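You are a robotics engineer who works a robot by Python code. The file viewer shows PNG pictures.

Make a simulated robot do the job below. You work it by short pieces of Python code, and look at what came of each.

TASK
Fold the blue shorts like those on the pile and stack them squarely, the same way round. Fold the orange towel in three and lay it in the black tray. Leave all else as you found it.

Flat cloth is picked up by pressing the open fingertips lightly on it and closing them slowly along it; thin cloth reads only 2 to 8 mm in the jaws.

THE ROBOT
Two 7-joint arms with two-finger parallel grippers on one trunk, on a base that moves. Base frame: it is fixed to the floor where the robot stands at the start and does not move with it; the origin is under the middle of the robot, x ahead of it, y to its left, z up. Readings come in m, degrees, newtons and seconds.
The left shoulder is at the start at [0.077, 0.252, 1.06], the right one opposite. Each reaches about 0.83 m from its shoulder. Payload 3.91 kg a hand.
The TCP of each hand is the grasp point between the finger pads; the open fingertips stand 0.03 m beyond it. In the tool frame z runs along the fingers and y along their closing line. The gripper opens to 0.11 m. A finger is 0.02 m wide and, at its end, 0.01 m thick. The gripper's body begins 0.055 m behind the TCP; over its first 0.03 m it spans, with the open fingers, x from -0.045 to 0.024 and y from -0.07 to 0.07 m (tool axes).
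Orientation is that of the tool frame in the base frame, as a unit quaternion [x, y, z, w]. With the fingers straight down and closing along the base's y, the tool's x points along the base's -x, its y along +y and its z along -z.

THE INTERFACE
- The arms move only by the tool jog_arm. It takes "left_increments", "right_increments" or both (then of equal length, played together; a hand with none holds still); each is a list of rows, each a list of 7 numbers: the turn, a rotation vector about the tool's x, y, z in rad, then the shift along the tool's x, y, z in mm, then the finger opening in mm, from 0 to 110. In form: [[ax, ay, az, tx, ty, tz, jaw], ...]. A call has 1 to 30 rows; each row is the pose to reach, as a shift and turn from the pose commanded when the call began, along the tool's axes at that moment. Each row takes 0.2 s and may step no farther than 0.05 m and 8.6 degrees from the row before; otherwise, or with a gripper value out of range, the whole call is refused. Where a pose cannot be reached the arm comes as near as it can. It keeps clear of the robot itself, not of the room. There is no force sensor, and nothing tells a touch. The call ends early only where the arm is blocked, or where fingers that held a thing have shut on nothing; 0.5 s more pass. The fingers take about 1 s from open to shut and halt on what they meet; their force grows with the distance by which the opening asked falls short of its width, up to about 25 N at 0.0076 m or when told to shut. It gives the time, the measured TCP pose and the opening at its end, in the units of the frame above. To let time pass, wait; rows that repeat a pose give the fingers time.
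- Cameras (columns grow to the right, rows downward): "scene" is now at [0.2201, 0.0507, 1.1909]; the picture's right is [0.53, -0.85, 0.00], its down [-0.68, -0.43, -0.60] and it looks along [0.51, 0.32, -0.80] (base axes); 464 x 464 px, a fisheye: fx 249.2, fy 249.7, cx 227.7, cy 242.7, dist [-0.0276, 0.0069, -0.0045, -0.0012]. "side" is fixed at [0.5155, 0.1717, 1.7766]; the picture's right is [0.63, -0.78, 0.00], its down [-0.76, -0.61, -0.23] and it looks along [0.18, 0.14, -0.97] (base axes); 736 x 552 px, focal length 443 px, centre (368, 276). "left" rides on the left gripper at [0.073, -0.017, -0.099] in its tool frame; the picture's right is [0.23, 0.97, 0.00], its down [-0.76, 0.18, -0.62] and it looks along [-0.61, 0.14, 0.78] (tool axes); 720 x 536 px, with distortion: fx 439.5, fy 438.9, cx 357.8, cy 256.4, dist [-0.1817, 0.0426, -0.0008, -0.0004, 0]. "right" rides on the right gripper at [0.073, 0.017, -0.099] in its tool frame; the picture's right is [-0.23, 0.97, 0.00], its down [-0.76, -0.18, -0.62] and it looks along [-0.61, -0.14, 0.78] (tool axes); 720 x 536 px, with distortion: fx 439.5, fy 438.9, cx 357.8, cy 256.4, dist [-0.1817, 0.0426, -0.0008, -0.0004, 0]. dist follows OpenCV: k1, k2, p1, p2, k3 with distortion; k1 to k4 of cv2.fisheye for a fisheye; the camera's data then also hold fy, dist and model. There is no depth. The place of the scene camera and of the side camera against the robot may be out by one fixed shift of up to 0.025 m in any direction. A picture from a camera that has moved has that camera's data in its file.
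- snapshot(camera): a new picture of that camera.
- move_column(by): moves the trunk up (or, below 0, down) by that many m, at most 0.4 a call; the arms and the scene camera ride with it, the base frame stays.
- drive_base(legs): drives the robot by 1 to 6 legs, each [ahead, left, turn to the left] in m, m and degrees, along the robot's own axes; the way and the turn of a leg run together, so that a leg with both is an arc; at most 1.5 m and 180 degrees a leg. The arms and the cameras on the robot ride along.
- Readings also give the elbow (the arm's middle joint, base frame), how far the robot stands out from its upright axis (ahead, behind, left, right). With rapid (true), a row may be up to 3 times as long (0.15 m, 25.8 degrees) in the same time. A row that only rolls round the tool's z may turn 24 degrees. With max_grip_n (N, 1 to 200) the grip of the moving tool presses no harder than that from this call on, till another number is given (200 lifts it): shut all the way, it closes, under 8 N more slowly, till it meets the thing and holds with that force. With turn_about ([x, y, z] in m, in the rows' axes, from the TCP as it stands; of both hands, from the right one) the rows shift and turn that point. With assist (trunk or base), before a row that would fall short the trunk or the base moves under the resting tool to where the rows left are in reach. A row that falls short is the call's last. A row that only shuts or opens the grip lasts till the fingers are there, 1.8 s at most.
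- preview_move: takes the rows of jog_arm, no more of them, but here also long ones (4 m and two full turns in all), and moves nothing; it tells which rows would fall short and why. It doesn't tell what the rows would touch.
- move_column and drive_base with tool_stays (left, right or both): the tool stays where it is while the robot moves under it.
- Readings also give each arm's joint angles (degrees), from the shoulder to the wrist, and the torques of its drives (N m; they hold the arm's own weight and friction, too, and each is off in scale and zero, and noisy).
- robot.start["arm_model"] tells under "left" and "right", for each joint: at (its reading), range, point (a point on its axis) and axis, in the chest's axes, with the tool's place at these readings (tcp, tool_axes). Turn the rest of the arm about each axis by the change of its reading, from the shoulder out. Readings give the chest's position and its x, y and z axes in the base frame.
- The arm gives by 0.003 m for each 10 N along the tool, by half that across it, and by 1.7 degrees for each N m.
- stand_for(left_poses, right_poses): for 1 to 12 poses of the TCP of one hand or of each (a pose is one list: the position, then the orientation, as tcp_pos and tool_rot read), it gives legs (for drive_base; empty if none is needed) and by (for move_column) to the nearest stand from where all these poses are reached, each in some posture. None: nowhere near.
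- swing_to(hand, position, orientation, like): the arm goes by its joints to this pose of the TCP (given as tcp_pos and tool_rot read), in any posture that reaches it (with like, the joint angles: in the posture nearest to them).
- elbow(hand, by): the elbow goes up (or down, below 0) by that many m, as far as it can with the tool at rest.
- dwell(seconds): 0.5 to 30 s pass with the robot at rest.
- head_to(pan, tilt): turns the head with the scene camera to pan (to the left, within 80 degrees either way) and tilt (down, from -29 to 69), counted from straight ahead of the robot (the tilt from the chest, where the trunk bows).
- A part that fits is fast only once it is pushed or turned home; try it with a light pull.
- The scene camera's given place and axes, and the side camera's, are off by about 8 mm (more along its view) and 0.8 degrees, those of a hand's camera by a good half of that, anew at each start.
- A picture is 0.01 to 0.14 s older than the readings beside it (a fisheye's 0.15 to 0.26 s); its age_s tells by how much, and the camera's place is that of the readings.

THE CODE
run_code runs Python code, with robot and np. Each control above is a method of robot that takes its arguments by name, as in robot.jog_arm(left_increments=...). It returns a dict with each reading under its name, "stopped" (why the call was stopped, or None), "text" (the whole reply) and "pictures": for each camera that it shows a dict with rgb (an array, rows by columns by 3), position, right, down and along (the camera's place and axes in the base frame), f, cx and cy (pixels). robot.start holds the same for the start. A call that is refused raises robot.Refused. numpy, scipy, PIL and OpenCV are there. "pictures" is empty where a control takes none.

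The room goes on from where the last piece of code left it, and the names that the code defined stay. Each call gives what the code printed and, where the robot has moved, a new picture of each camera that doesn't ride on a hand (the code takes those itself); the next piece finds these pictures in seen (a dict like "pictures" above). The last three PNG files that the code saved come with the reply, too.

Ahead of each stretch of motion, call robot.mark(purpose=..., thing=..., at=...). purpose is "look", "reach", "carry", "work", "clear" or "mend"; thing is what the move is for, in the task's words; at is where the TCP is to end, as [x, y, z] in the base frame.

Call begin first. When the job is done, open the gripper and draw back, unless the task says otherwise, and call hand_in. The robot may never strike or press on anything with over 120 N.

Request:
begin()

```text
The code runs in /workdir/runs/start0.
clock: 0.0
left_tcp_pos: [0.4162, 0.3562, 0.9766]
left_tool_rot: [-0.003, 1.0, -0.001, -0.002]
left_finger_gap: 0.1101
left_joint angles: [150.4, 72.8, -102.1, 120.4, 104.7, -98.6, 48.1]
left_joint torques: [10.66, -5.61, 7.04, -1.86, 0.04, -0.03, -0.01]
left_elbow: [0.192, 0.5609, 1.1139]
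right_tcp_pos: [0.4907, -0.0881, 0.9571]
right_tool_rot: [0.001, 1.0, -0.002, 0.003]
right_finger_gap: 0.1101
right_joint angles: [131.6, 26.8, -86.5, 101.5, -80.9, 95.9, -104.6]
right_joint torques: [19.35, 0.86, 8.41, -1.22, 0.02, -0.12, -0.07]
right_elbow: [0.384, -0.3749, 1.1109]
trunk travel left (down, up): [-0.323, 0.192]
robot x, y, heading: [0.0009, -0.0028, 0.3]
stands out: [0.54, 0.31, 0.63, 0.44]
chest position: [0.0604, -0.0, 1.0708]
chest axes: [[0.8444, 0.0, -0.5357], [0.0, 1.0, 0.0], [0.5357, 0.0, 0.8444]]
head pan, tilt: [32.2, 53.1]
at 0 s; pictures: scene, side
```

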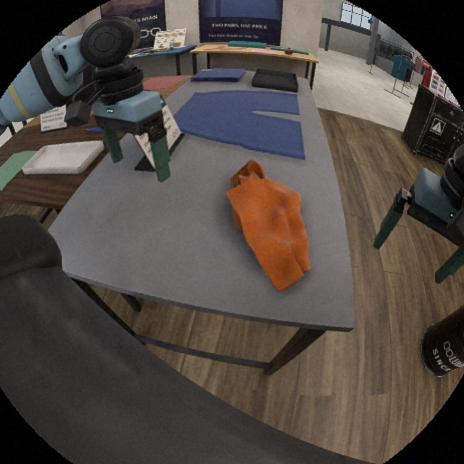

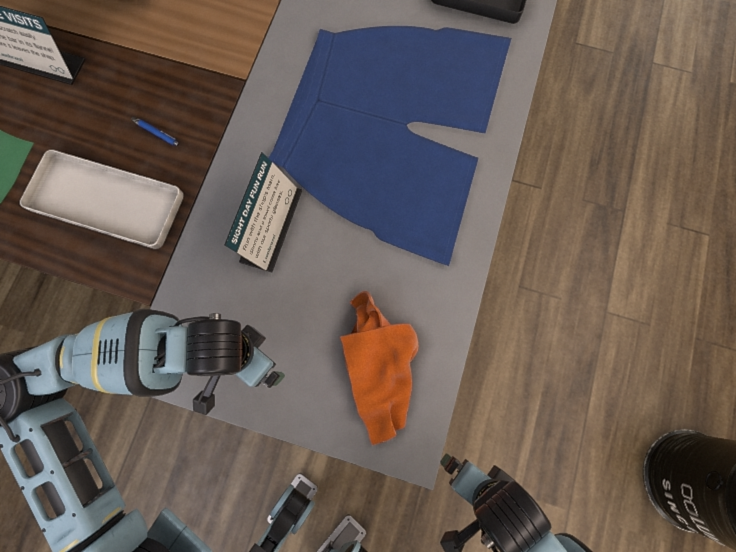

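```python
import numpy as np, cv2
from PIL import Image
print(robot.start.keys())
for k,v in robot.start.items():
    if k not in('pictures','text'): print(k, v)
for c,p in robot.start['pictures'].items():
    print(c,{k:(v if k!='rgb' else v.shape) for k,v in p.items()})
P=robot.start['pictures']
Image.fromarray(P['scene']['rgb']).resize((1392,1392),Image.LANCZOS).save('scene_big.png')
Image.fromarray(P['side']['rgb']).resize((1472,1104),Image.LANCZOS).save('side_big.png')
```

```text
dict_keys(['stopped', 'text', 'clock', 'left_tcp_pos', 'left_tool_rot', 'left_finger_gap', 'left_joint angles', 'left_joint torques', 'left_elbow', 'right_tcp_pos', 'right_tool_rot', 'right_finger_gap', 'right_joint angles', 'right_joint torques', 'right_elbow', 'trunk travel left (down, up)', 'robot x, y, heading', 'stands out', 'chest position', 'chest axes', 'head pan, tilt', 'pictures', 'arm_model'])
stopped None
clock 0.0
left_tcp_pos [0.4162, 0.3562, 0.9766]
left_tool_rot [-0.003, 1.0, -0.001, -0.002]
left_finger_gap 0.1101
left_joint angles [150.4, 72.8, -102.1, 120.4, 104.7, -98.6, 48.1]
left_joint torques [10.66, -5.61, 7.04, -1.86, 0.04, -0.03, -0.01]
left_elbow [0.192, 0.5609, 1.1139]
right_tcp_pos [0.4907, -0.0881, 0.9571]
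right_tool_rot [0.001, 1.0, -0.002, 0.003]
right_finger_gap 0.1101
right_joint angles [131.6, 26.8, -86.5, 101.5, -80.9, 95.9, -104.6]
right_joint torques [19.35, 0.86, 8.41, -1.22, 0.02, -0.12, -0.07]
right_elbow [0.384, -0.3749, 1.1109]
trunk travel left (down, up) [-0.323, 0.192]
robot x, y, heading [0.0009, -0.0028, 0.3]
stands out [0.54, 0.31, 0.63, 0.44]
chest position [0.0604, -0.0, 1.0708]
chest axes [[0.8444, 0.0, -0.5357], [0.0, 1.0, 0.0], [0.5357, 0.0, 0.8444]]
head pan, tilt [32.2, 53.1]
arm_model {'left': {'at': [150.37, 72.81, -102.08, 120.36, 104.73, -98.55, 48.06], 'range': [[-66.0, 170.0], [-23.0, 147.0], [-147.0, 147.0], [2.0, 144.0], [-164.0, 164.0], [-115.0, 115.0], [-172.0, 172.0]], 'point': [[0.02, 0.182, 0.0], [0.02, 0.252, 0.0], [0.0346, 0.3474, 0.0257], [0.088, 0.5613, 0.1068], [0.1488, 0.5096, 0.1715], [0.2495, 0.3567, 0.2721], [0.2788, 0.3565, 0.2255]], 'axis': [[0.0, -1.0, 0.0], [-0.8692, 0.0, 0.4945], [-0.1461, -0.9553, -0.2569], [0.7511, 0.0619, -0.6573], [-0.4816, 0.7323, -0.4815], [-0.6276, -0.6717, -0.3937], [-0.5332, 0.0024, 0.846]], 'slides': [False, False, False, False, False, False, False], 'tcp': [0.3508, 0.3562, 0.1113], 'tool_axes': [[-0.846, -0.0044, -0.5332], [-0.0025, 1.0, -0.0044], [0.5332, -0.0024, -0.846]]}, 'right': {'at': [131.55, 26.81, -86.5, 101.46, -80.91, 95.89, -104.57], 'range': [[-66.0, 170.0], [-23.0, 147.0], [-147.0, 147.0], [2.0, 144.0], [-164.0, 164.0], [-115.0, 115.0], [-172.0, 172.0]], 'point': [[0.02, -0.182, 0.0], [0.02, -0.252, 0.0], [0.0867, -0.297, 0.0591], [0.2512, -0.3754, 0.2074], [0.2881, -0.2887, 0.2484], [0.3211, -0.0876, 0.2943], [0.3509, -0.0878, 0.2481]], 'axis': [[0.0, -1.0, 0.0], [0.6633, 0.0, -0.7483], [0.6679, -0.4511, 0.592], [-0.6827, -0.0544, 0.7287], [0.1579, 0.9627, 0.2198], [-0.8123, 0.2532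, -0.5253], [0.5422, -0.0037, -0.8402]], 'slides': [False, False, False, False, False, False, False], 'tcp': [0.4241, -0.0883, 0.1347], 'tool_axes': [[-0.8402, 0.0017, -0.5422], [0.0034, 1.0, -0.0022], [0.5422, -0.0037, -0.8402]]}}
scene {'position': array([0.2201, 0.0507, 1.1909]), 'right': array([ 0.5324, -0.8465,  0.    ]), 'down': array([-0.6773, -0.426 , -0.5998]), 'along': array([ 0.5077,  0.3193, -0.8002]), 'f': 249.2, 'cx': 227.7, 'cy': 242.7, 'fy': 249.7, 'dist': array([-0.0276,  0.0069, -0.0045, -0.0012]), 'model': 'fisheye', 'age_s': 0.235, 'rgb': (464, 464, 3)}
right {'position': array([ 0.4159, -0.0705,  1.056 ]), 'right': array([ 2.288e-01,  9.735e-01, -5.000e-04]), 'down': array([ 0.7567, -0.1775,  0.6291]), 'along': array([ 0.6124, -0.1443, -0.7773]), 'f': 439.5, 'cx': 357.8, 'cy': 256.4, 'fy': 438.9, 'dist': array([-0.1817,  0.0426, -0.0008, -0.0004,  0.    ]), 'model': 'radial', 'age_s': 0.134, 'rgb': (536, 720, 3)}
left {'position': array([0.3429, 0.3388, 1.075 ]), 'right': array([-2.314e-01,  9.728e-01, -2.000e-04]), 'down': array([0.763 , 0.1817, 0.6203]), 'along': array([ 0.6035,  0.1435, -0.7844]), 'f': 439.5, 'cx': 357.8, 'cy': 256.4, 'fy': 438.9, 'dist': array([-0.1817,  0.0426, -0.0008, -0.0004,  0.    ]), 'model': 'radial', 'age_s': 0.119, 'rgb': (536, 720, 3)}
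side {'position': array([0.5155, 0.1717, 1.7766]), 'right': array([ 0.6284, -0.7779,  0.    ]), 'down': array([-0.7577, -0.612 , -0.2265]), 'along': array([ 0.1762,  0.1423, -0.974 ]), 'f': 443.4, 'cx': 368.0, 'cy': 276.0, 'age_s': 0.119, 'rgb': (552, 736, 3)}
at 0 s; pictures: scene_big.png, side_big.png
```

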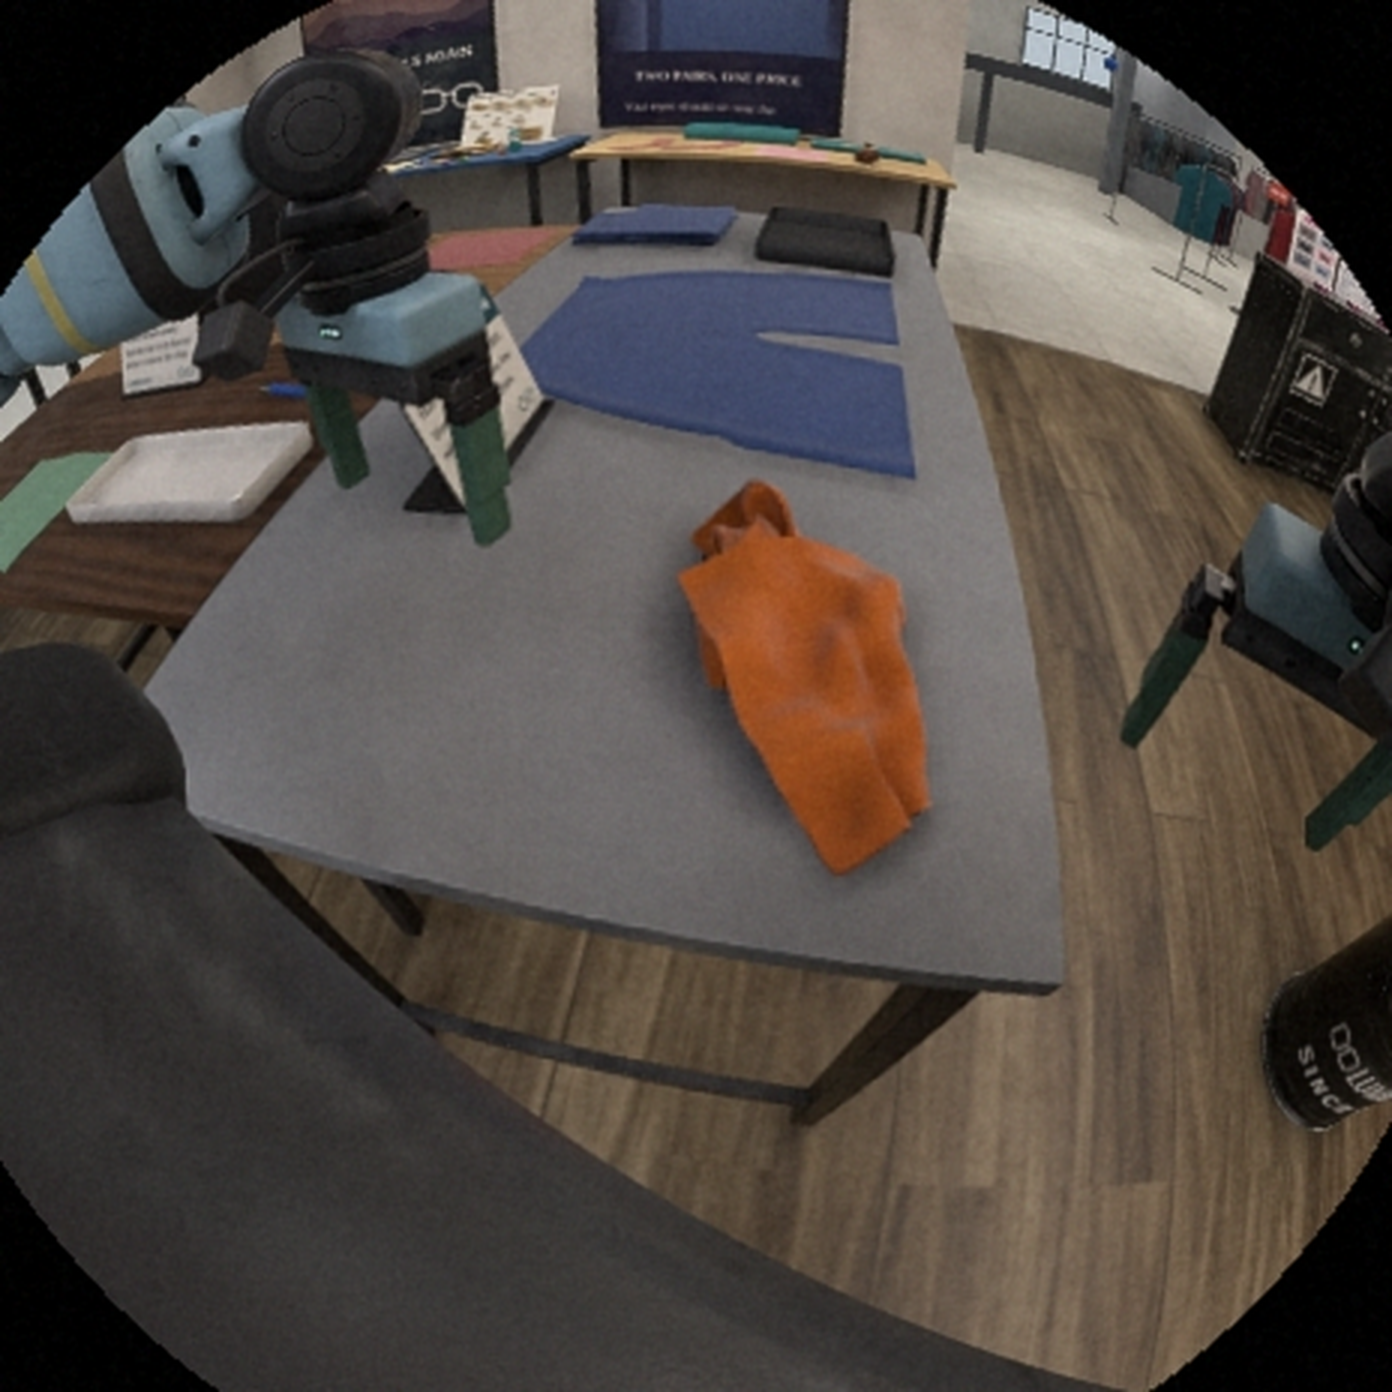

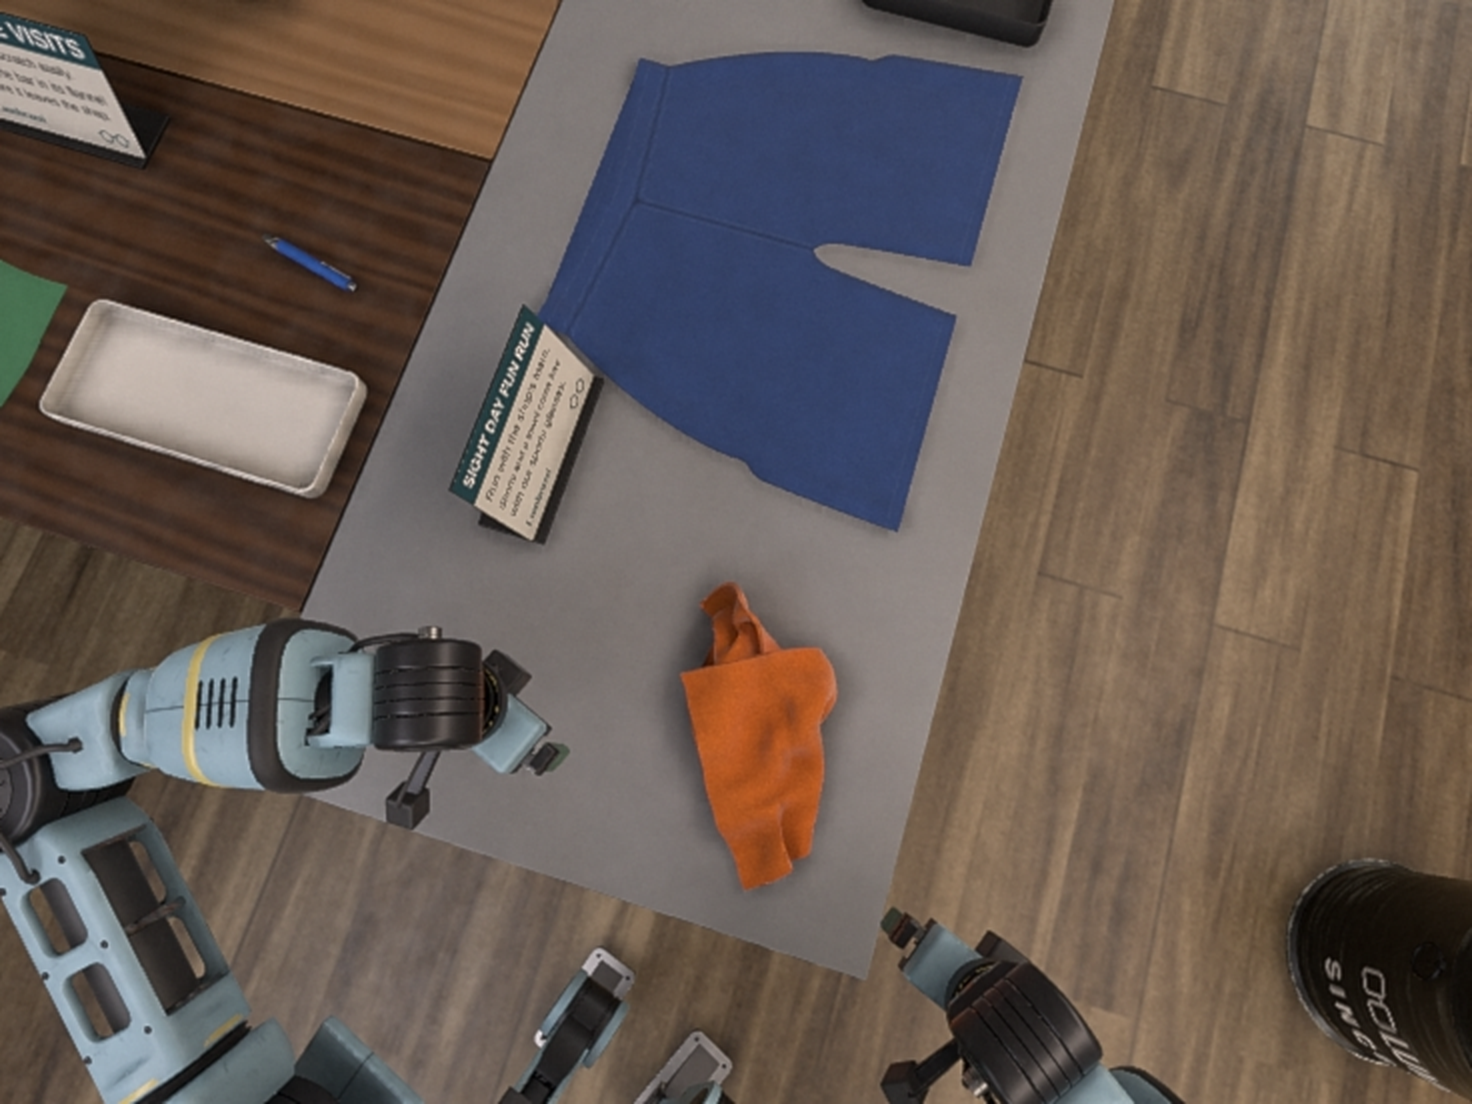

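```python
Image.fromarray(P['left']['rgb']).resize((1440,1072),Image.LANCZOS).save('l.png')
Image.fromarray(P['right']['rgb']).resize((1440,1072),Image.LANCZOS).save('r.png')
Image.fromarray(P['scene']['rgb'][50:130,170:330]).resize((1440,720),Image.LANCZOS).save('c.png')
```

```text
at 0 s; pictures: l.png, r.png, c.png
```

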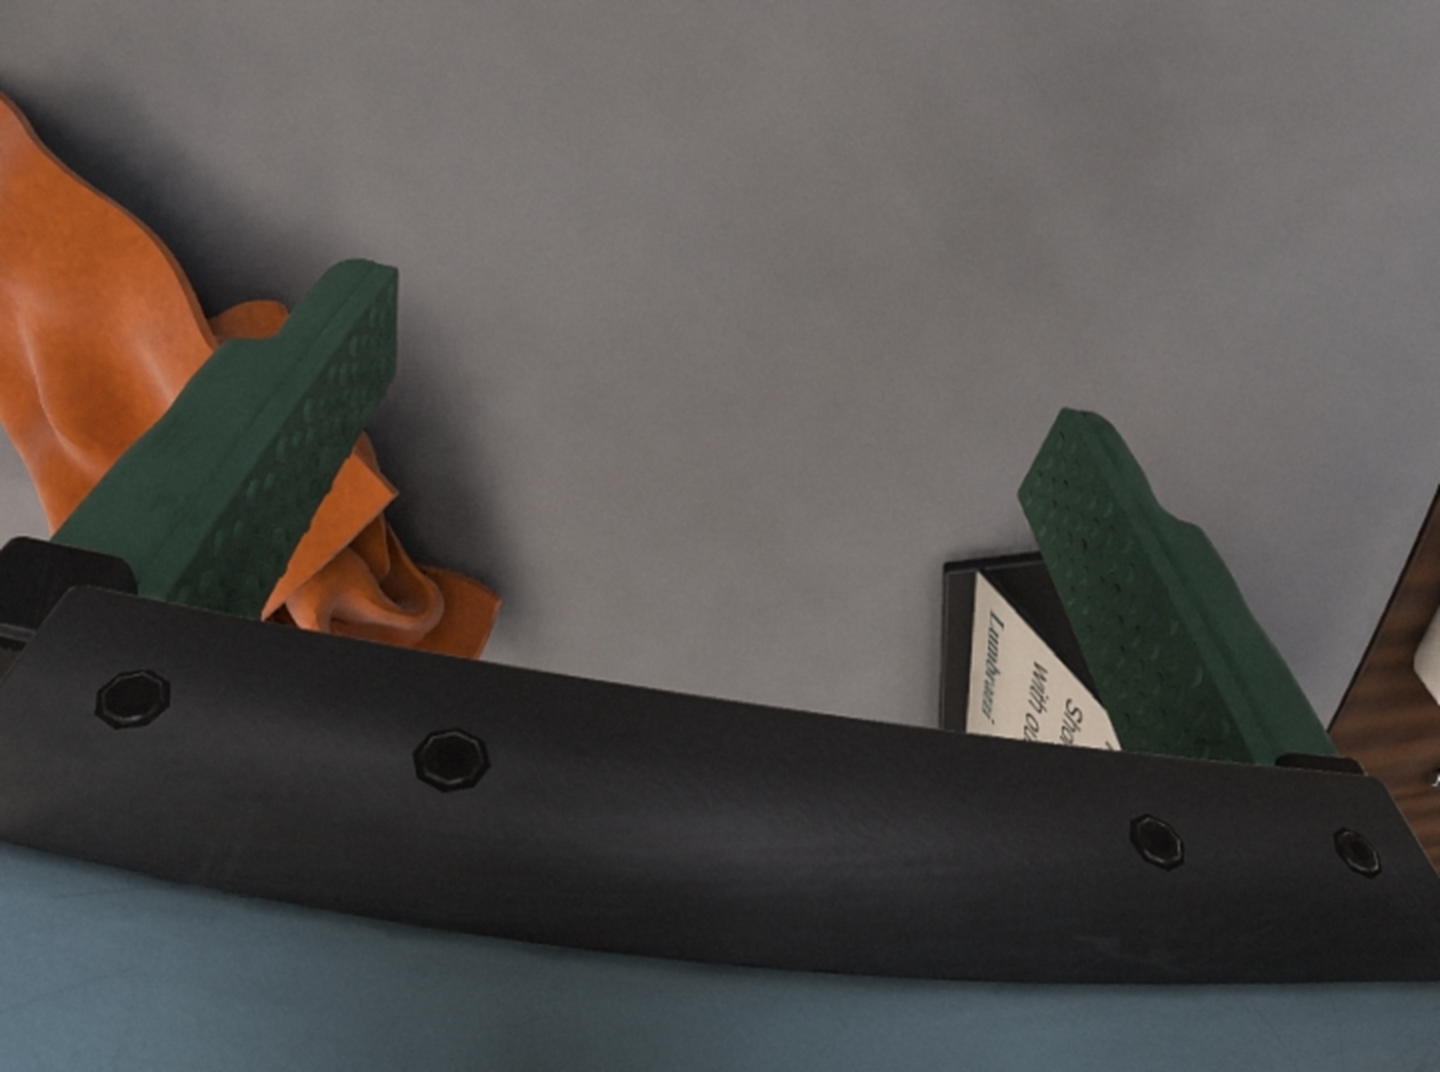

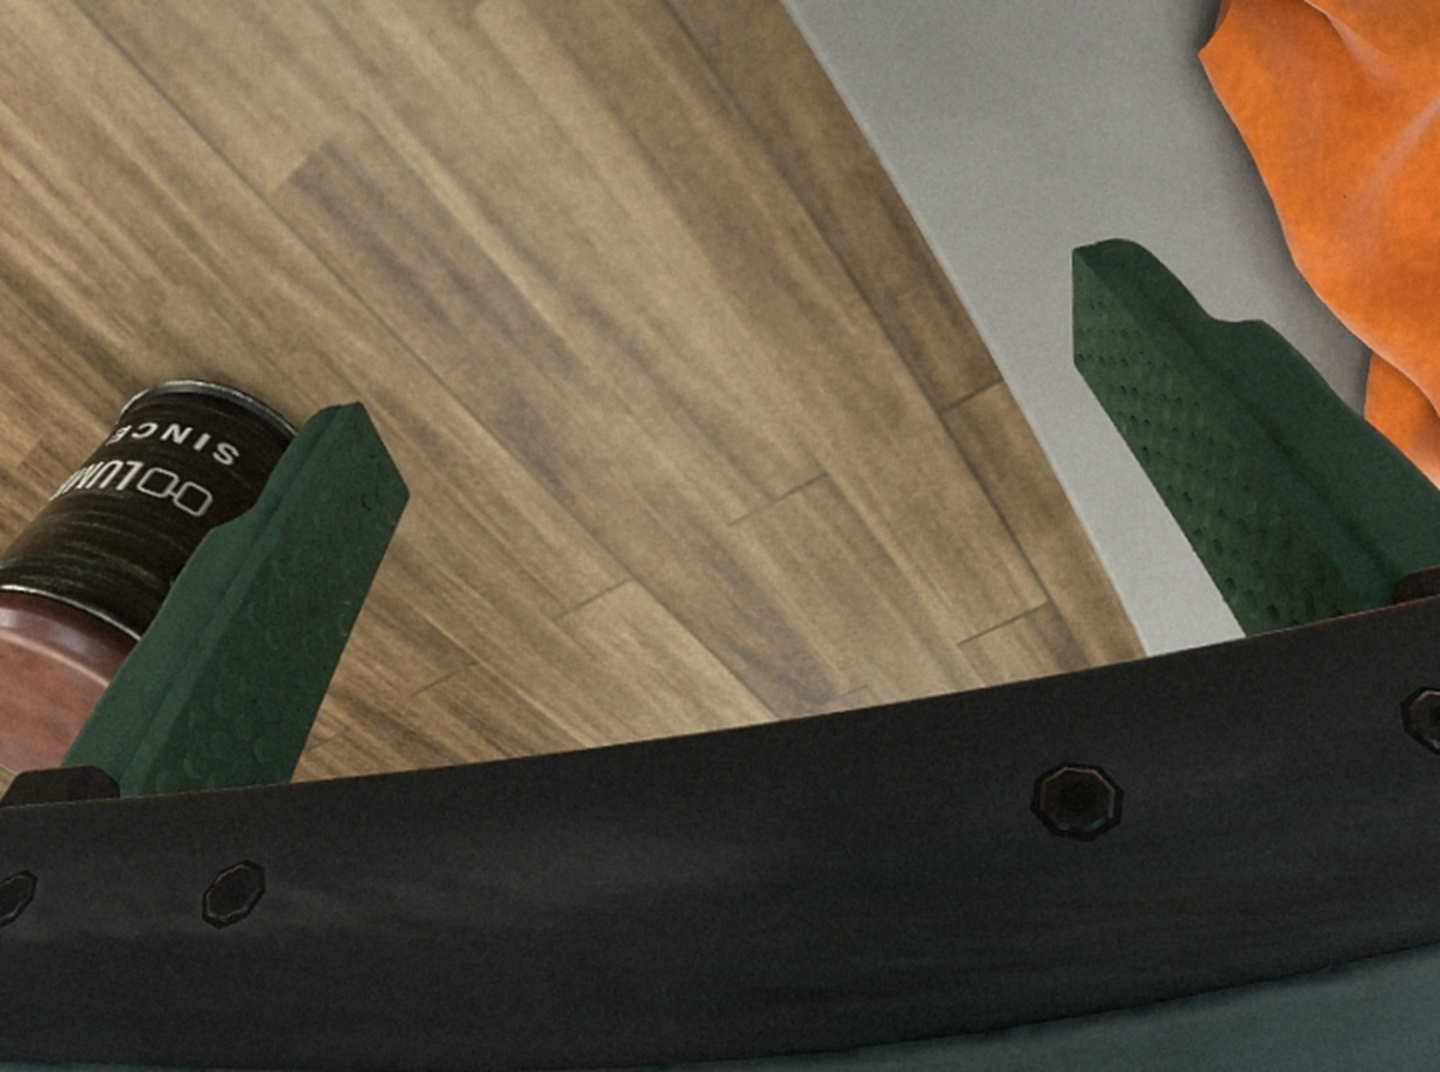

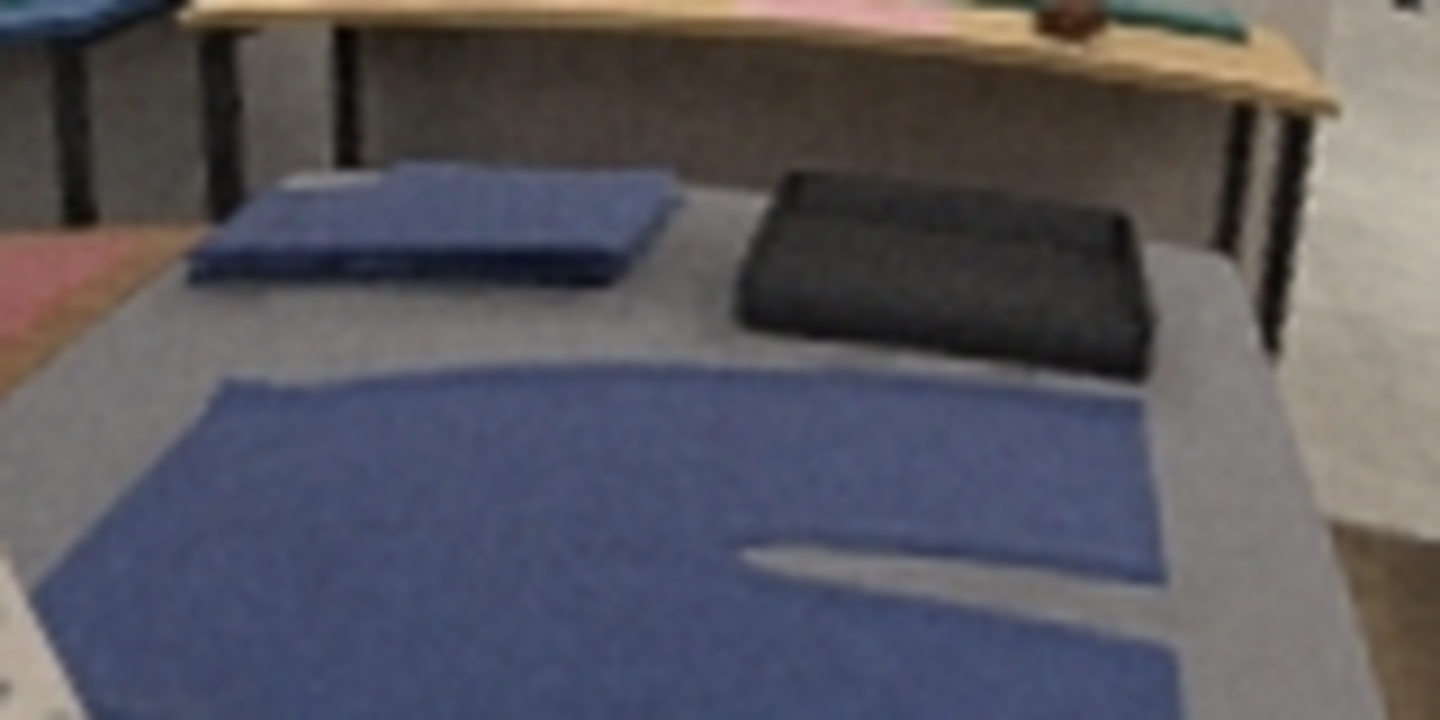

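```python
from scipy.spatial.transform import Rotation as Rot
def ray(p,uv):
    uv=np.array(uv,float).reshape(-1,1,2)
    K=np.array([[p['f'],0,p['cx']],[0,p.get('fy',p['f']),p['cy']],[0,0,1.]])
    m=p.get('model')
    if m=='fisheye':
        xd=(uv[:,0,0]-p['cx'])/p['f']; yd=(uv[:,0,1]-p['cy'])/p['fy']
        rd=np.hypot(xd,yd); th=rd.copy(); k=p['dist']
        for i in range(20):
            t2=th*th
            f=th*(1+k[0]*t2+k[1]*t2**2+k[2]*t2**3+k[3]*t2**4)-rd
            df=1+3*k[0]*t2+5*k[1]*t2**2+7*k[2]*t2**3+9*k[3]*t2**4
            th-=f/df
        s=np.sin(th)/np.maximum(rd,1e-9)
        d=np.stack([xd*s,yd*s,np.cos(th)],1)
    elif m=='radial':
        n=cv2.undistortPointsIter(uv,K,np.array(p['dist']),None,None,(3,100,1e-9))[:,0]
        d=np.c_[n,np.ones(len(n))]
    else:
        d=np.c_[(uv[:,0,0]-p['cx'])/p['f'],(uv[:,0,1]-p['cy'])/p['f'],np.ones(len(uv))]
    R=np.stack([p['right'],p['down'],p['along']],1)
    d=d@R.T
    return d/np.linalg.norm(d,axis=1)[:,None]
def proj(p,X):
    X=np.array(X,float).reshape(-1,3)
    R=np.stack([p['right'],p['down'],p['along']],1)
    c=(X-p['position'])@R
    m=p.get('model')
    if m=='fisheye':
        r=np.hypot(c[:,0],c[:,1]); th=np.arctan2(r,c[:,2]);k=p['dist'];t2=th*th
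        rd=th*(1+k[0]*t2+k[1]*t2**2+k[2]*t2**3+k[3]*t2**4)
        s=rd/np.maximum(r,1e-9)
        return np.c_[p['cx']+p['f']*c[:,0]*s,p['cy']+p['fy']*c[:,1]*s]
    z=np.where(c[:,2]>1e-3,c[:,2],np.nan)
    x=c[:,0]/z;y=c[:,1]/z
    if m=='radial':
        k=p['dist'];r2=x*x+y*y
        bad=r2>2.2
        g=1+k[0]*r2+k[1]*r2*r2+k[4]*r2**3
        x,y=x*g+2*k[2]*x*y+k[3]*(r2+2*x*x),y*g+k[2]*(r2+2*y*y)+2*k[3]*x*y
        x=np.where(bad,np.nan,x)
    return np.c_[p['cx']+p['f']*x,p['cy']+p.get('fy',p['f'])*y]
def onz(p,uv,z):
    d=ray(p,uv); t=(z-p['position'][2])/d[:,2]
    return p['position']+d*t[:,None]
def tri(obs):
    A=np.zeros((3,3));b=np.zeros(3);L=[]
    for p,uv in obs:
        d=ray(p,uv)[0];M=np.eye(3)-np.outer(d,d);A+=M;b+=M@p['position'];L.append((M,p['position']))
    X=np.linalg.solve(A,b)
    return X,[round(float(np.linalg.norm(M@(X-o))),4) for M,o in L]
np.set_printoptions(precision=4,suppress=True)
def s3(u,v): return [(u+.5)/3-.5,(v+.5)/3-.5]
def s2(u,v): return [(u+.5)/2-.5,(v+.5)/2-.5]
pairs={'tablecorner':((1060,984),(865,979)),'hem near out':((915,477),(898,531)),'hem near in':((902,365),(956,316)),'hem far in':((898,344),(971,265)),'hem far out':((893,283),(1022,76)),'waist far':((583,277),(639,59)),'crotch':((757,336),(814,252)),'towel c1':((679,575),(682,674)),'towel c2':((838,874),(745,890)),'sign':((404,508),(479,523))}
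for k,(a,b) in pairs.items():
    print(k,tri([(P['scene'],s3(*a)),(P['side'],s2(*b))]))
print(tri([(P['left'],s2(398,493)),(P['side'],s2(682,674))]))
print(tri([(P['left'],s2(398,493)),(P['scene'],s3(679,575))]))
print(tri([(P['left'],s2(945,563)),(P['side'],s2(545,543))]))
```

```text
tablecorner (array([ 0.4272, -0.0722,  0.8012]), [0.0053, 0.0053])
hem near out (array([0.8247, 0.1811, 0.8126]), [0.0062, 0.0062])
hem near in (array([1.0853, 0.2837, 0.8056]), [0.0084, 0.0084])
hem far in (array([1.1518, 0.3103, 0.8053]), [0.0073, 0.0073])
hem far out (array([1.4129, 0.411 , 0.807 ]), [0.0123, 0.0123])
waist far (array([1.1203, 0.812 , 0.8122]), [0.0069, 0.0069])
crotch (array([1.0473, 0.4694, 0.8045]), [0.0081, 0.0081])
towel c1 (array([0.5488, 0.2665, 0.8455]), [0.0042, 0.0042])
towel c2 (array([0.4198, 0.0779, 0.8104]), [0.0046, 0.0046])
sign (array([0.537 , 0.5576, 0.8101]), [0.0036, 0.0036])
(array([0.5472, 0.2715, 0.8319]), [0.0001, 0.0001])
(array([0.5557, 0.2695, 0.8312]), [0.0061, 0.0061])
(array([0.5646, 0.4935, 0.7918]), [0.0006, 0.0006])
at 0 s; pictures: none, as the robot has not moved
```

```python
ZT=0.795
print(onz(P['side'],[s2(865,979),s2(1112,0),s2(303,612),s2(562,0),s2(310,798)],ZT))
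print(onz(P['scene'],[s3(1060,984),s3(922,235),s3(610,206),s3(200,817)],ZT))
def topdown(p,z,o,ex,ey,xr,yr,res=0.001,grid=0.1):
    # picture: right = ex, up = ey
    xs=np.arange(xr[0],xr[1],res); ys=np.arange(yr[1],yr[0],-res)
    X,Y=np.meshgrid(xs,ys)
    W=np.array(o)[None,None,:2]+X[...,None]*np.array(ex)[:2]+Y[...,None]*np.array(ey)[:2]
    W=np.concatenate([W,np.full(X.shape+(1,),z)],2)
    uv=proj(p,W.reshape(-1,3)).reshape(X.shape+(2,)).astype(np.float32)
    uv=np.nan_to_num(uv,nan=-10)
    im=cv2.remap(np.ascontiguousarray(p['rgb']),uv[...,0],uv[...,1],cv2.INTER_CUBIC)
    if grid:
        ov=im.copy()
        for g in np.arange(np.ceil(xr[0]/grid)*grid,xr[1],grid):
            u=int(round((g-xr[0])/res)); cv2.line(ov,(u,0),(u,im.shape[0]),(255,255,0),1)
        for g in np.arange(np.ceil(yr[0]/grid)*grid,yr[1],grid):
            v=int(round((yr[1]-g)/res)); cv2.line(ov,(0,v),(im.shape[1],v),(255,255,0),1)
        im=cv2.addWeighted(im,0.75,ov,0.25,0)
        for g in np.arange(np.ceil(xr[0]/grid)*grid,xr[1],grid):
            u=int(round((g-xr[0])/res)); cv2.putText(im,'%.2f'%g,(u+2,12),0,0.4,(255,255,0),1)
        for g in np.arange(np.ceil(yr[0]/grid)*grid,yr[1],grid):
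            v=int(round((yr[1]-g)/res)); cv2.putText(im,'%.2f'%g,(2,v-2),0,0.4,(255,255,0),1)
    return im
def save(im,n): Image.fromarray(im).save(n)
save(topdown(P['side'],ZT,[0,0],[1,0],[0,1],(-0.1,2.0),(-0.5,1.3),0.002),'a.png')
save(topdown(P['scene'],ZT,[0,0],[1,0],[0,1],(-0.1,2.2),(-0.5,1.5),0.002),'b.png')
save(topdown(P['scene'],0,[0,0],[1,0],[0,1],(-1,4),(-2.5,2.5),0.005,0.5),'c.png')
```

```text
[[ 0.4274 -0.0683  0.795 ]
 [ 1.5931  0.4006  0.795 ]
 [ 0.3351  0.6495  0.795 ]
 [ 1.1338  0.9692  0.795 ]
 [ 0.1976  0.5003  0.795 ]]
[[ 0.4305 -0.0798  0.795 ]
 [ 1.8861  0.4852  0.795 ]
 [ 1.6432  1.1458  0.795 ]
 [ 0.2208  0.4598  0.795 ]]
at 0 s; pictures: a.png, b.png, c.png
```

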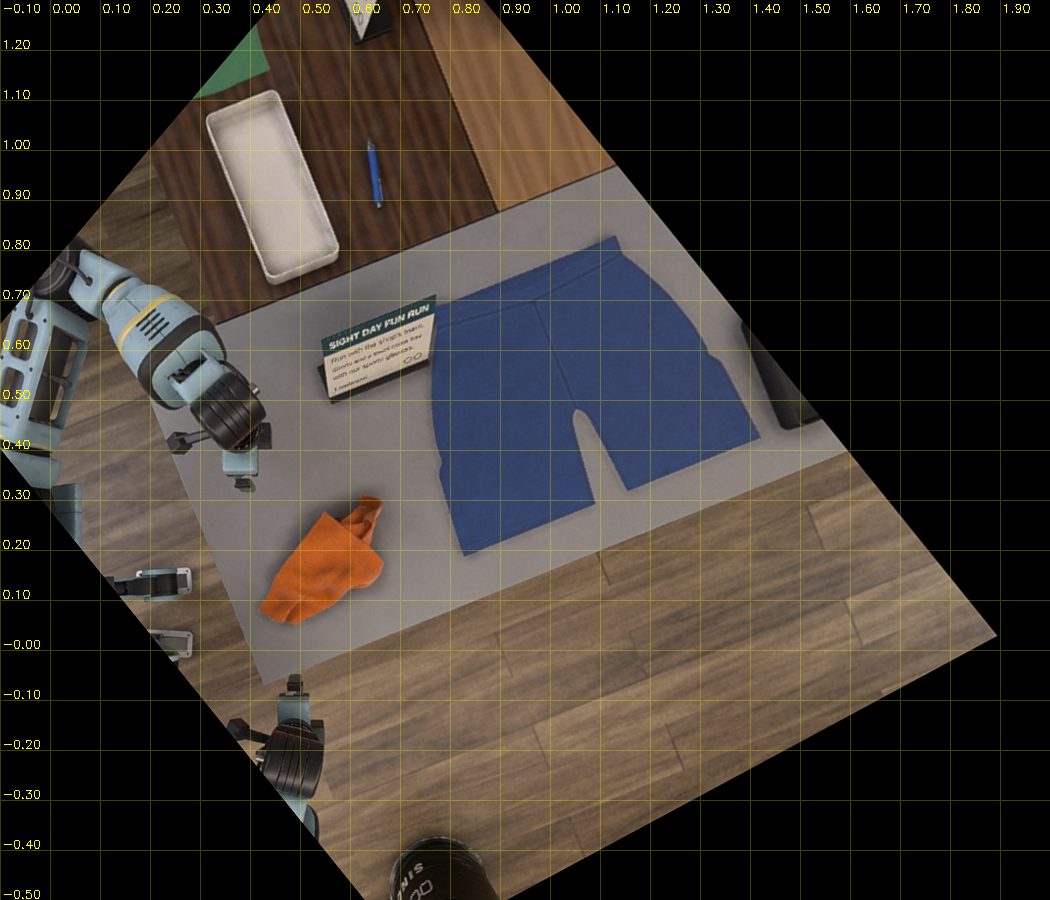

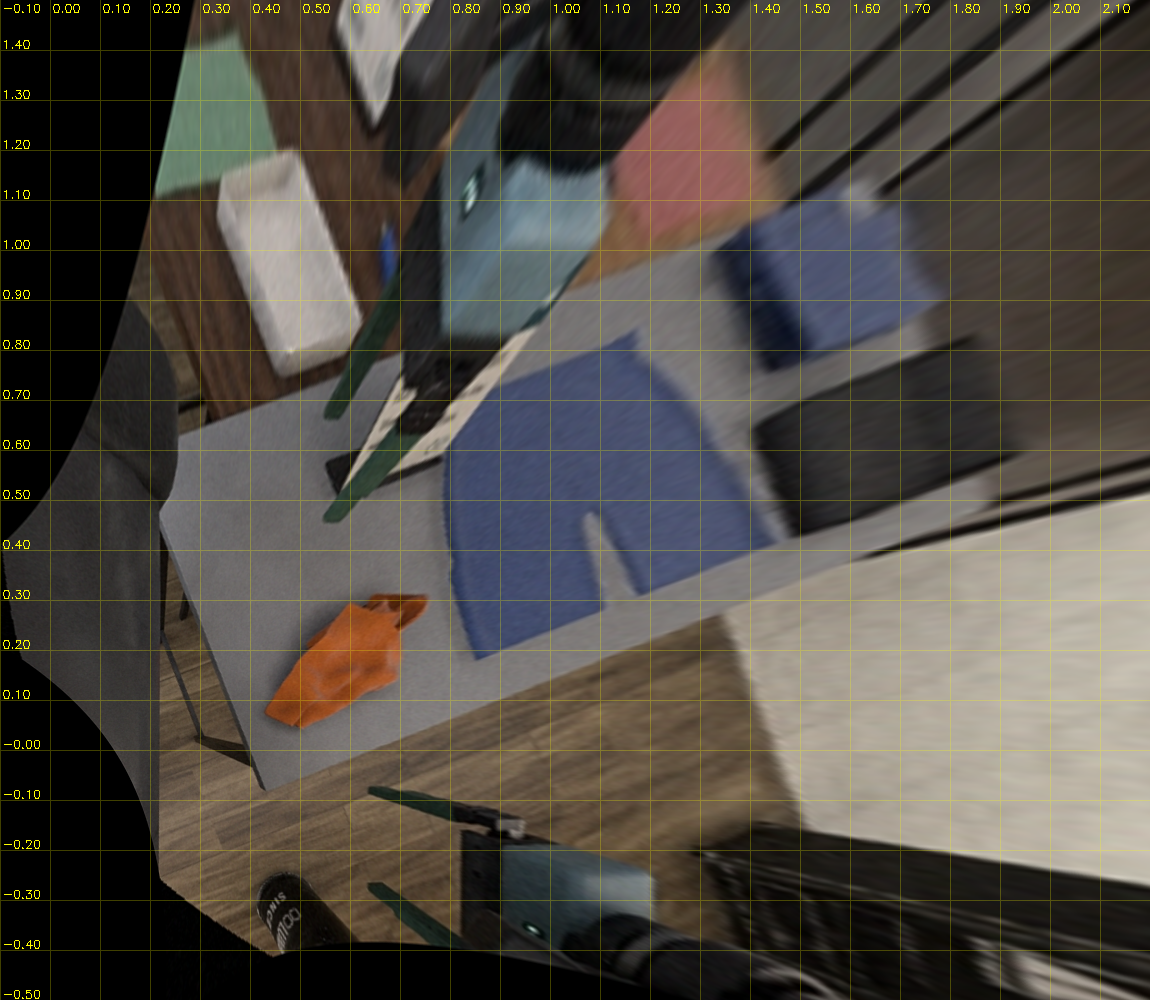

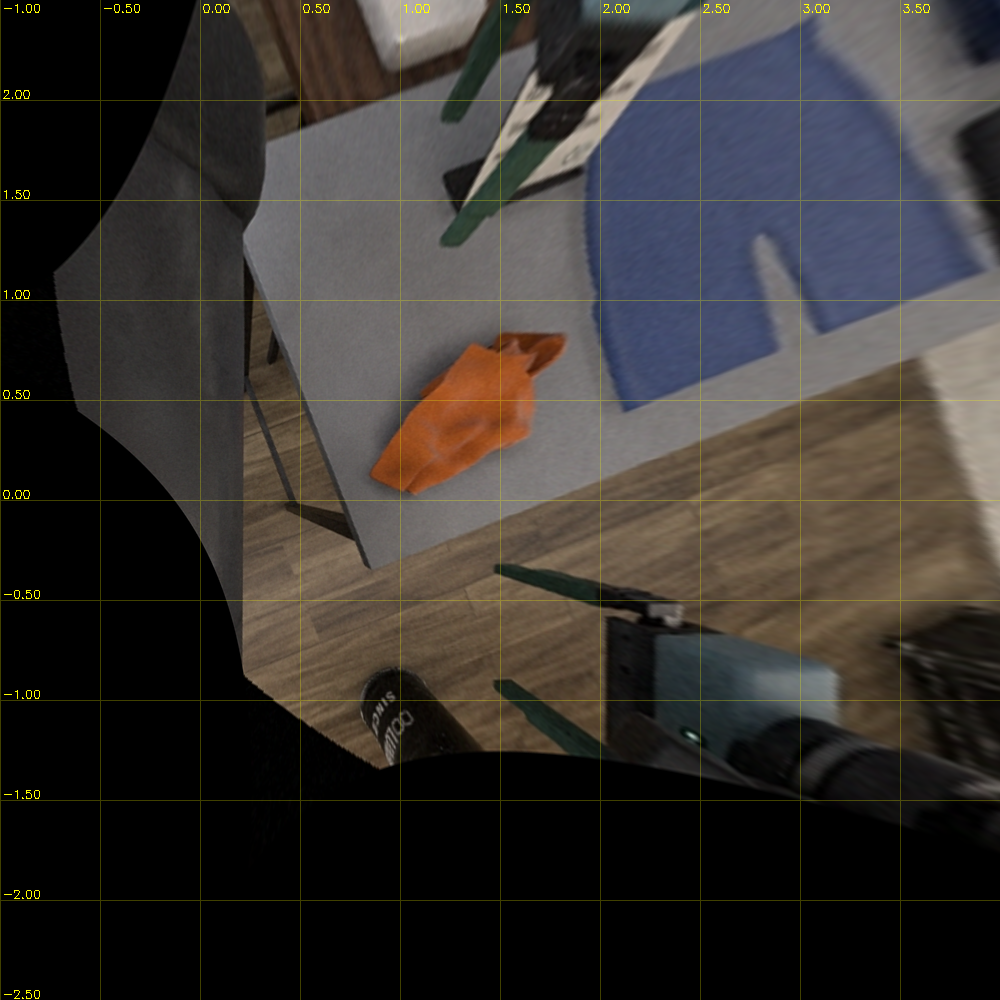

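```python
ang=np.radians(21.9)
C0=np.array([0.428,-0.070,0]); EU=np.array([np.cos(ang),np.sin(ang),0]); EV=np.array([-np.sin(ang),np.cos(ang),0]); EZ=np.array([0,0,1.])
def W(u,v,z=0): return C0+u*EU+v*EV+z*EZ
def T(X):
    X=np.array(X,float); return np.stack([(X-C0)@EU,(X-C0)@EV,X[...,2]],-1)
def td(p,z,ur,vr,res=0.001,grid=0.1): return topdown(p,z,C0,EU,EV,ur,vr,res,grid)
robot.mark(purpose="look",thing="floor on the way to the table's long side",at=[0.4907,-0.0881,0.9571])
r=robot.head_to(pan=-55,tilt=45)
print(r['text'])
p=r['pictures']['scene'] if 'scene' in r['pictures'] else robot.snapshot(camera='scene')['pictures']['scene']
Pr=p
save(np.array(Image.fromarray(p['rgb']).resize((1160,1160),Image.LANCZOS)),'a.png')
save(td(p,0,(-1.5,2.5),(-2.2,1),0.004,0.25),'b.png')
save(td(P['side'],0,(-1.5,2.5),(-2.2,1),0.004,0.25),'c.png')
```

```text
clock: 2.0
left_tcp_pos: [0.4162, 0.3562, 0.9766]
left_tool_rot: [-0.003, 1.0, -0.001, -0.002]
left_finger_gap: 0.1101
left_joint angles: [150.4, 72.8, -102.1, 120.4, 104.7, -98.6, 48.1]
left_joint torques: [10.52, -5.87, 6.94, -1.99, 0.01, -0.09, -0.05]
left_elbow: [0.192, 0.5609, 1.1139]
right_tcp_pos: [0.4907, -0.0881, 0.9571]
right_tool_rot: [0.001, 1.0, -0.002, 0.003]
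right_finger_gap: 0.1101
right_joint angles: [131.6, 26.8, -86.5, 101.5, -80.9, 95.9, -104.6]
right_joint torques: [18.39, 0.33, 7.54, -2.0, 0.03, -0.05, -0.05]
right_elbow: [0.384, -0.3749, 1.1109]
trunk travel left (down, up): [-0.323, 0.192]
robot x, y, heading: [0.0009, -0.0028, 0.3]
stands out: [0.54, 0.31, 0.63, 0.44]
chest position: [0.0604, -0.0, 1.0708]
chest axes: [[0.8444, 0.0, -0.5357], [0.0, 1.0, 0.0], [0.5357, 0.0, 0.8444]]
head pan, tilt: [-55.0, 45.0]
at 2 s; pictures: scene, side, a.png, b.png, c.png
```

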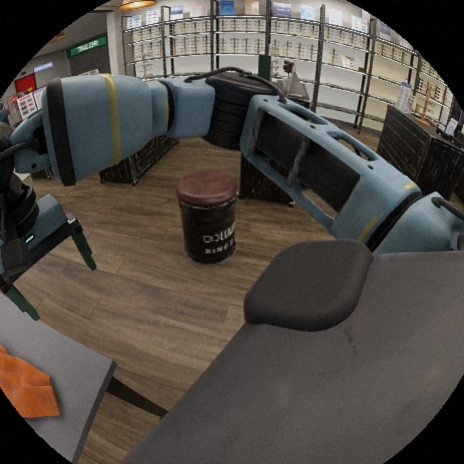

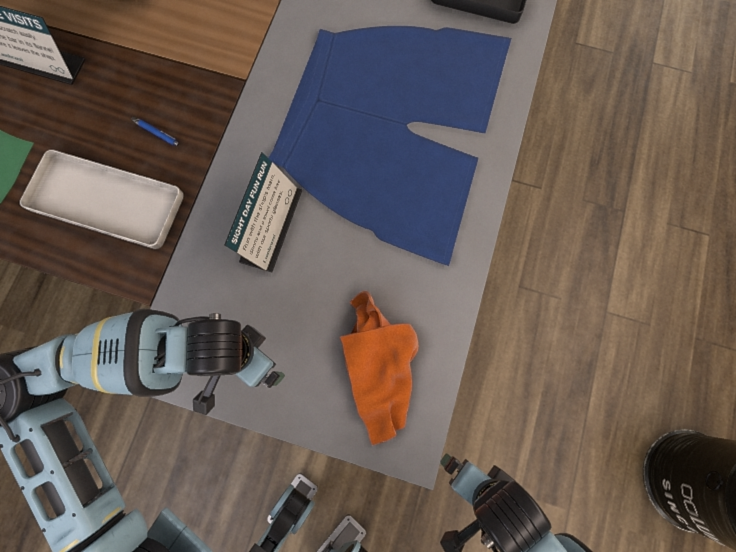

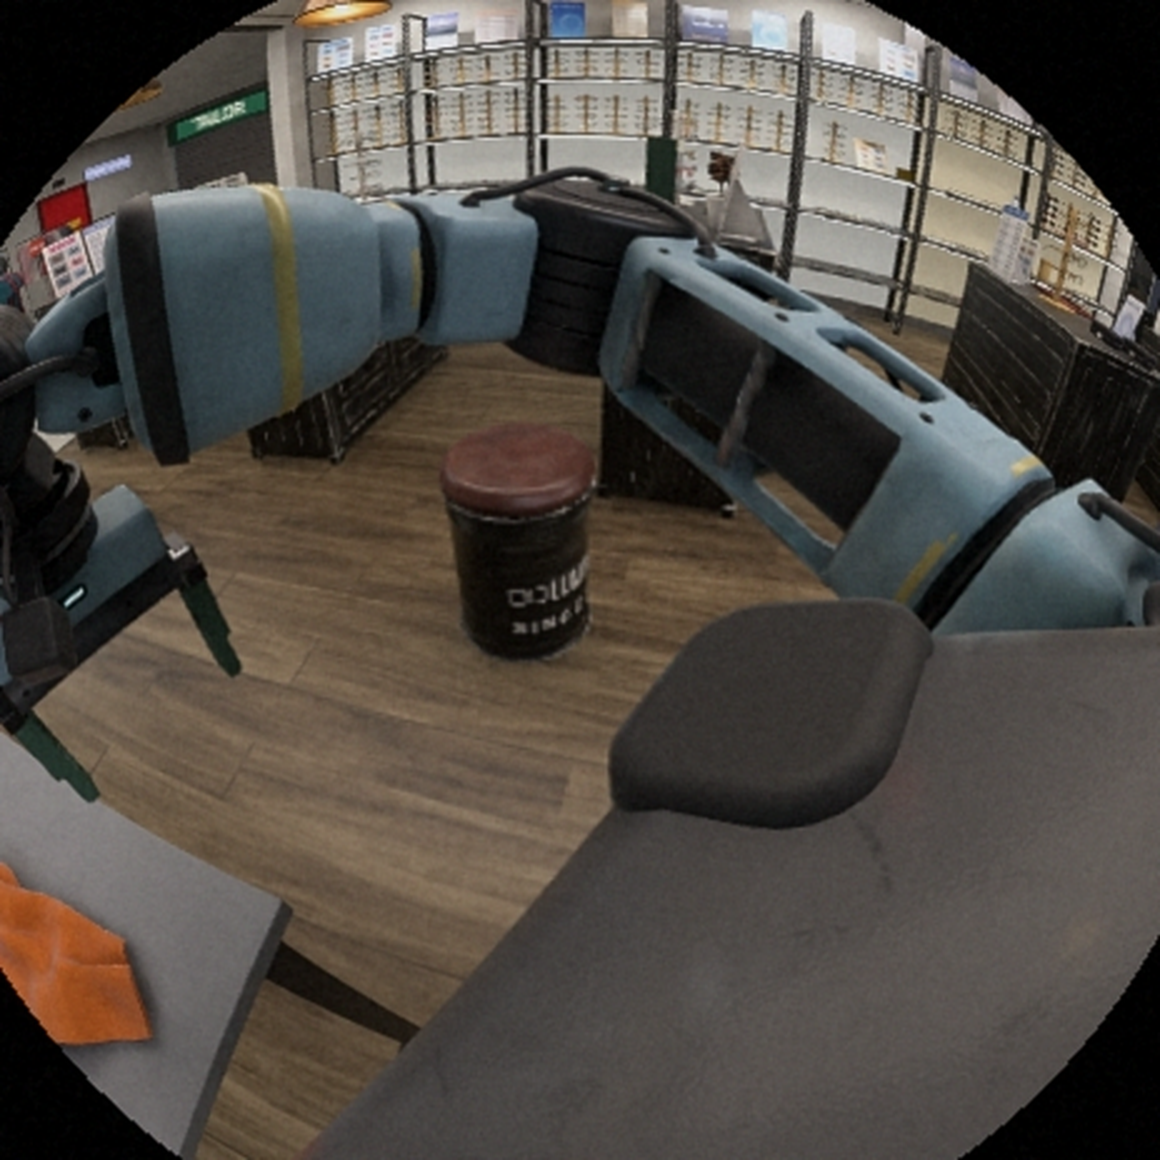

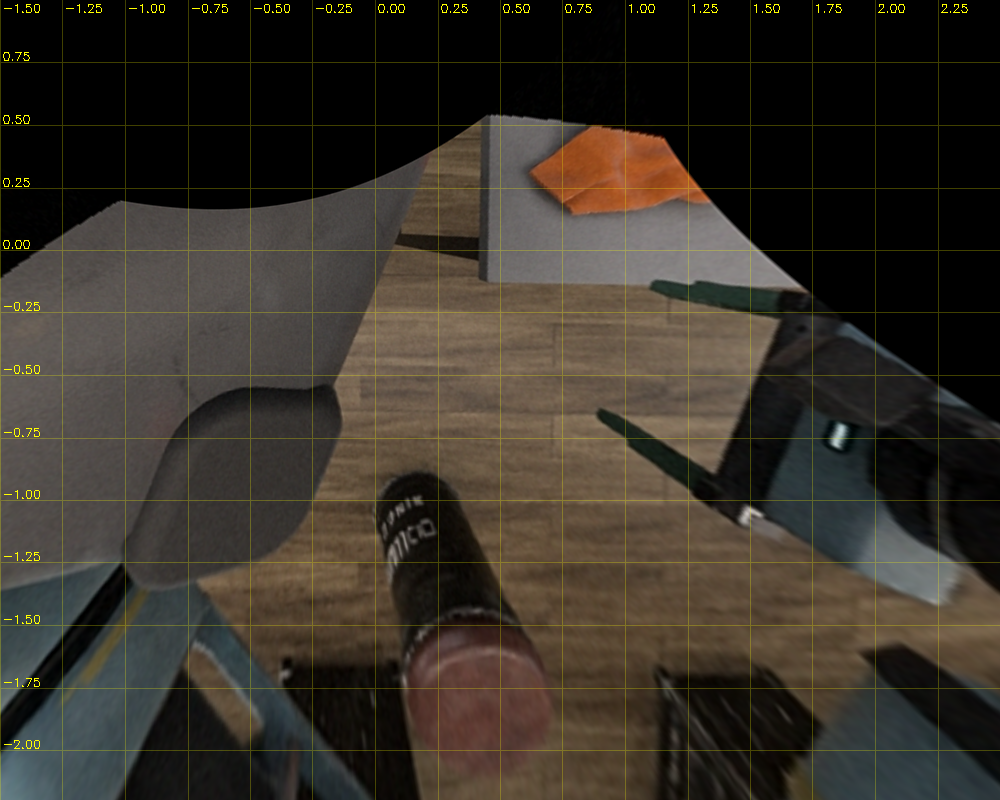

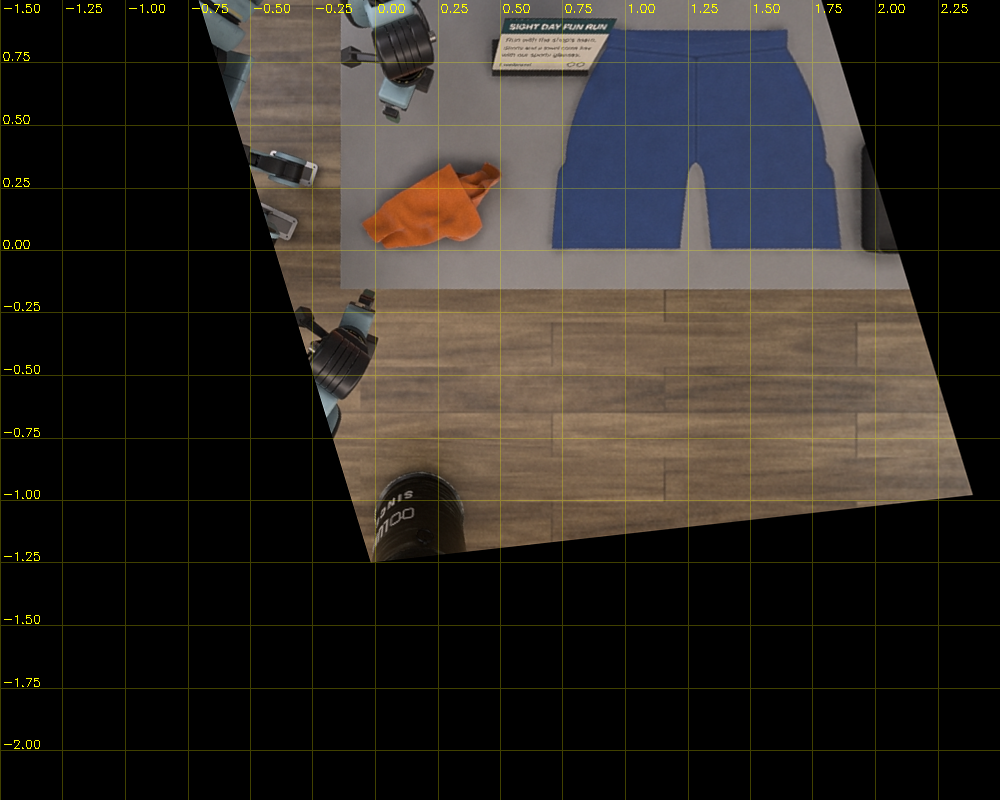

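```python
S=r
def base(S):
    x,y,h=S['robot x, y, heading']; t=T([x,y,0]); return np.array([t[0],t[1],h-np.degrees(ang)])
print(base(S))
robot.mark(purpose="reach",thing="blue shorts",at=list(W(0.7,0.15,0.977)))
th=35
S=robot.drive_base(legs=[[np.radians(th)*-0.028,np.radians(th)*-0.409,th]])
print(S['text']); print(base(S))
```

```text
[ -0.3712   0.2217 -21.6   ]
clock: 5.0
left_tcp_pos: [0.1967, 0.2915, 0.9766]
left_tool_rot: [-0.301, 0.954, -0.002, -0.001]
left_finger_gap: 0.1101
left_joint angles: [150.4, 72.8, -102.1, 120.4, 104.7, -98.6, 48.1]
left_joint torques: [10.45, -6.24, 6.9, -2.06, 0.04, -0.03, -0.05]
left_elbow: [-0.1042, 0.332, 1.1141]
right_tcp_pos: [0.5109, -0.0315, 0.9573]
right_tool_rot: [-0.297, 0.955, -0.001, 0.005]
right_finger_gap: 0.1101
right_joint angles: [131.6, 26.8, -86.5, 101.5, -80.9, 95.9, -104.6]
right_joint torques: [19.03, 0.67, 8.1, -1.4, 0.06, -0.09, -0.09]
right_elbow: [0.587, -0.3289, 1.1112]
trunk travel left (down, up): [-0.323, 0.192]
robot x, y, heading: [0.0557, -0.2382, 34.6]
stands out: [0.54, 0.31, 0.63, 0.44]
chest position: [0.1068, -0.2039, 1.0707]
chest axes: [[0.6943, 0.4807, -0.5356], [-0.5694, 0.8221, -0.0002], [0.4402, 0.3051, 0.8445]]
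head pan, tilt: [-55.0, 45.0]
[-0.4082 -0.0172 12.7   ]
at 5 s; pictures: scene, side
```

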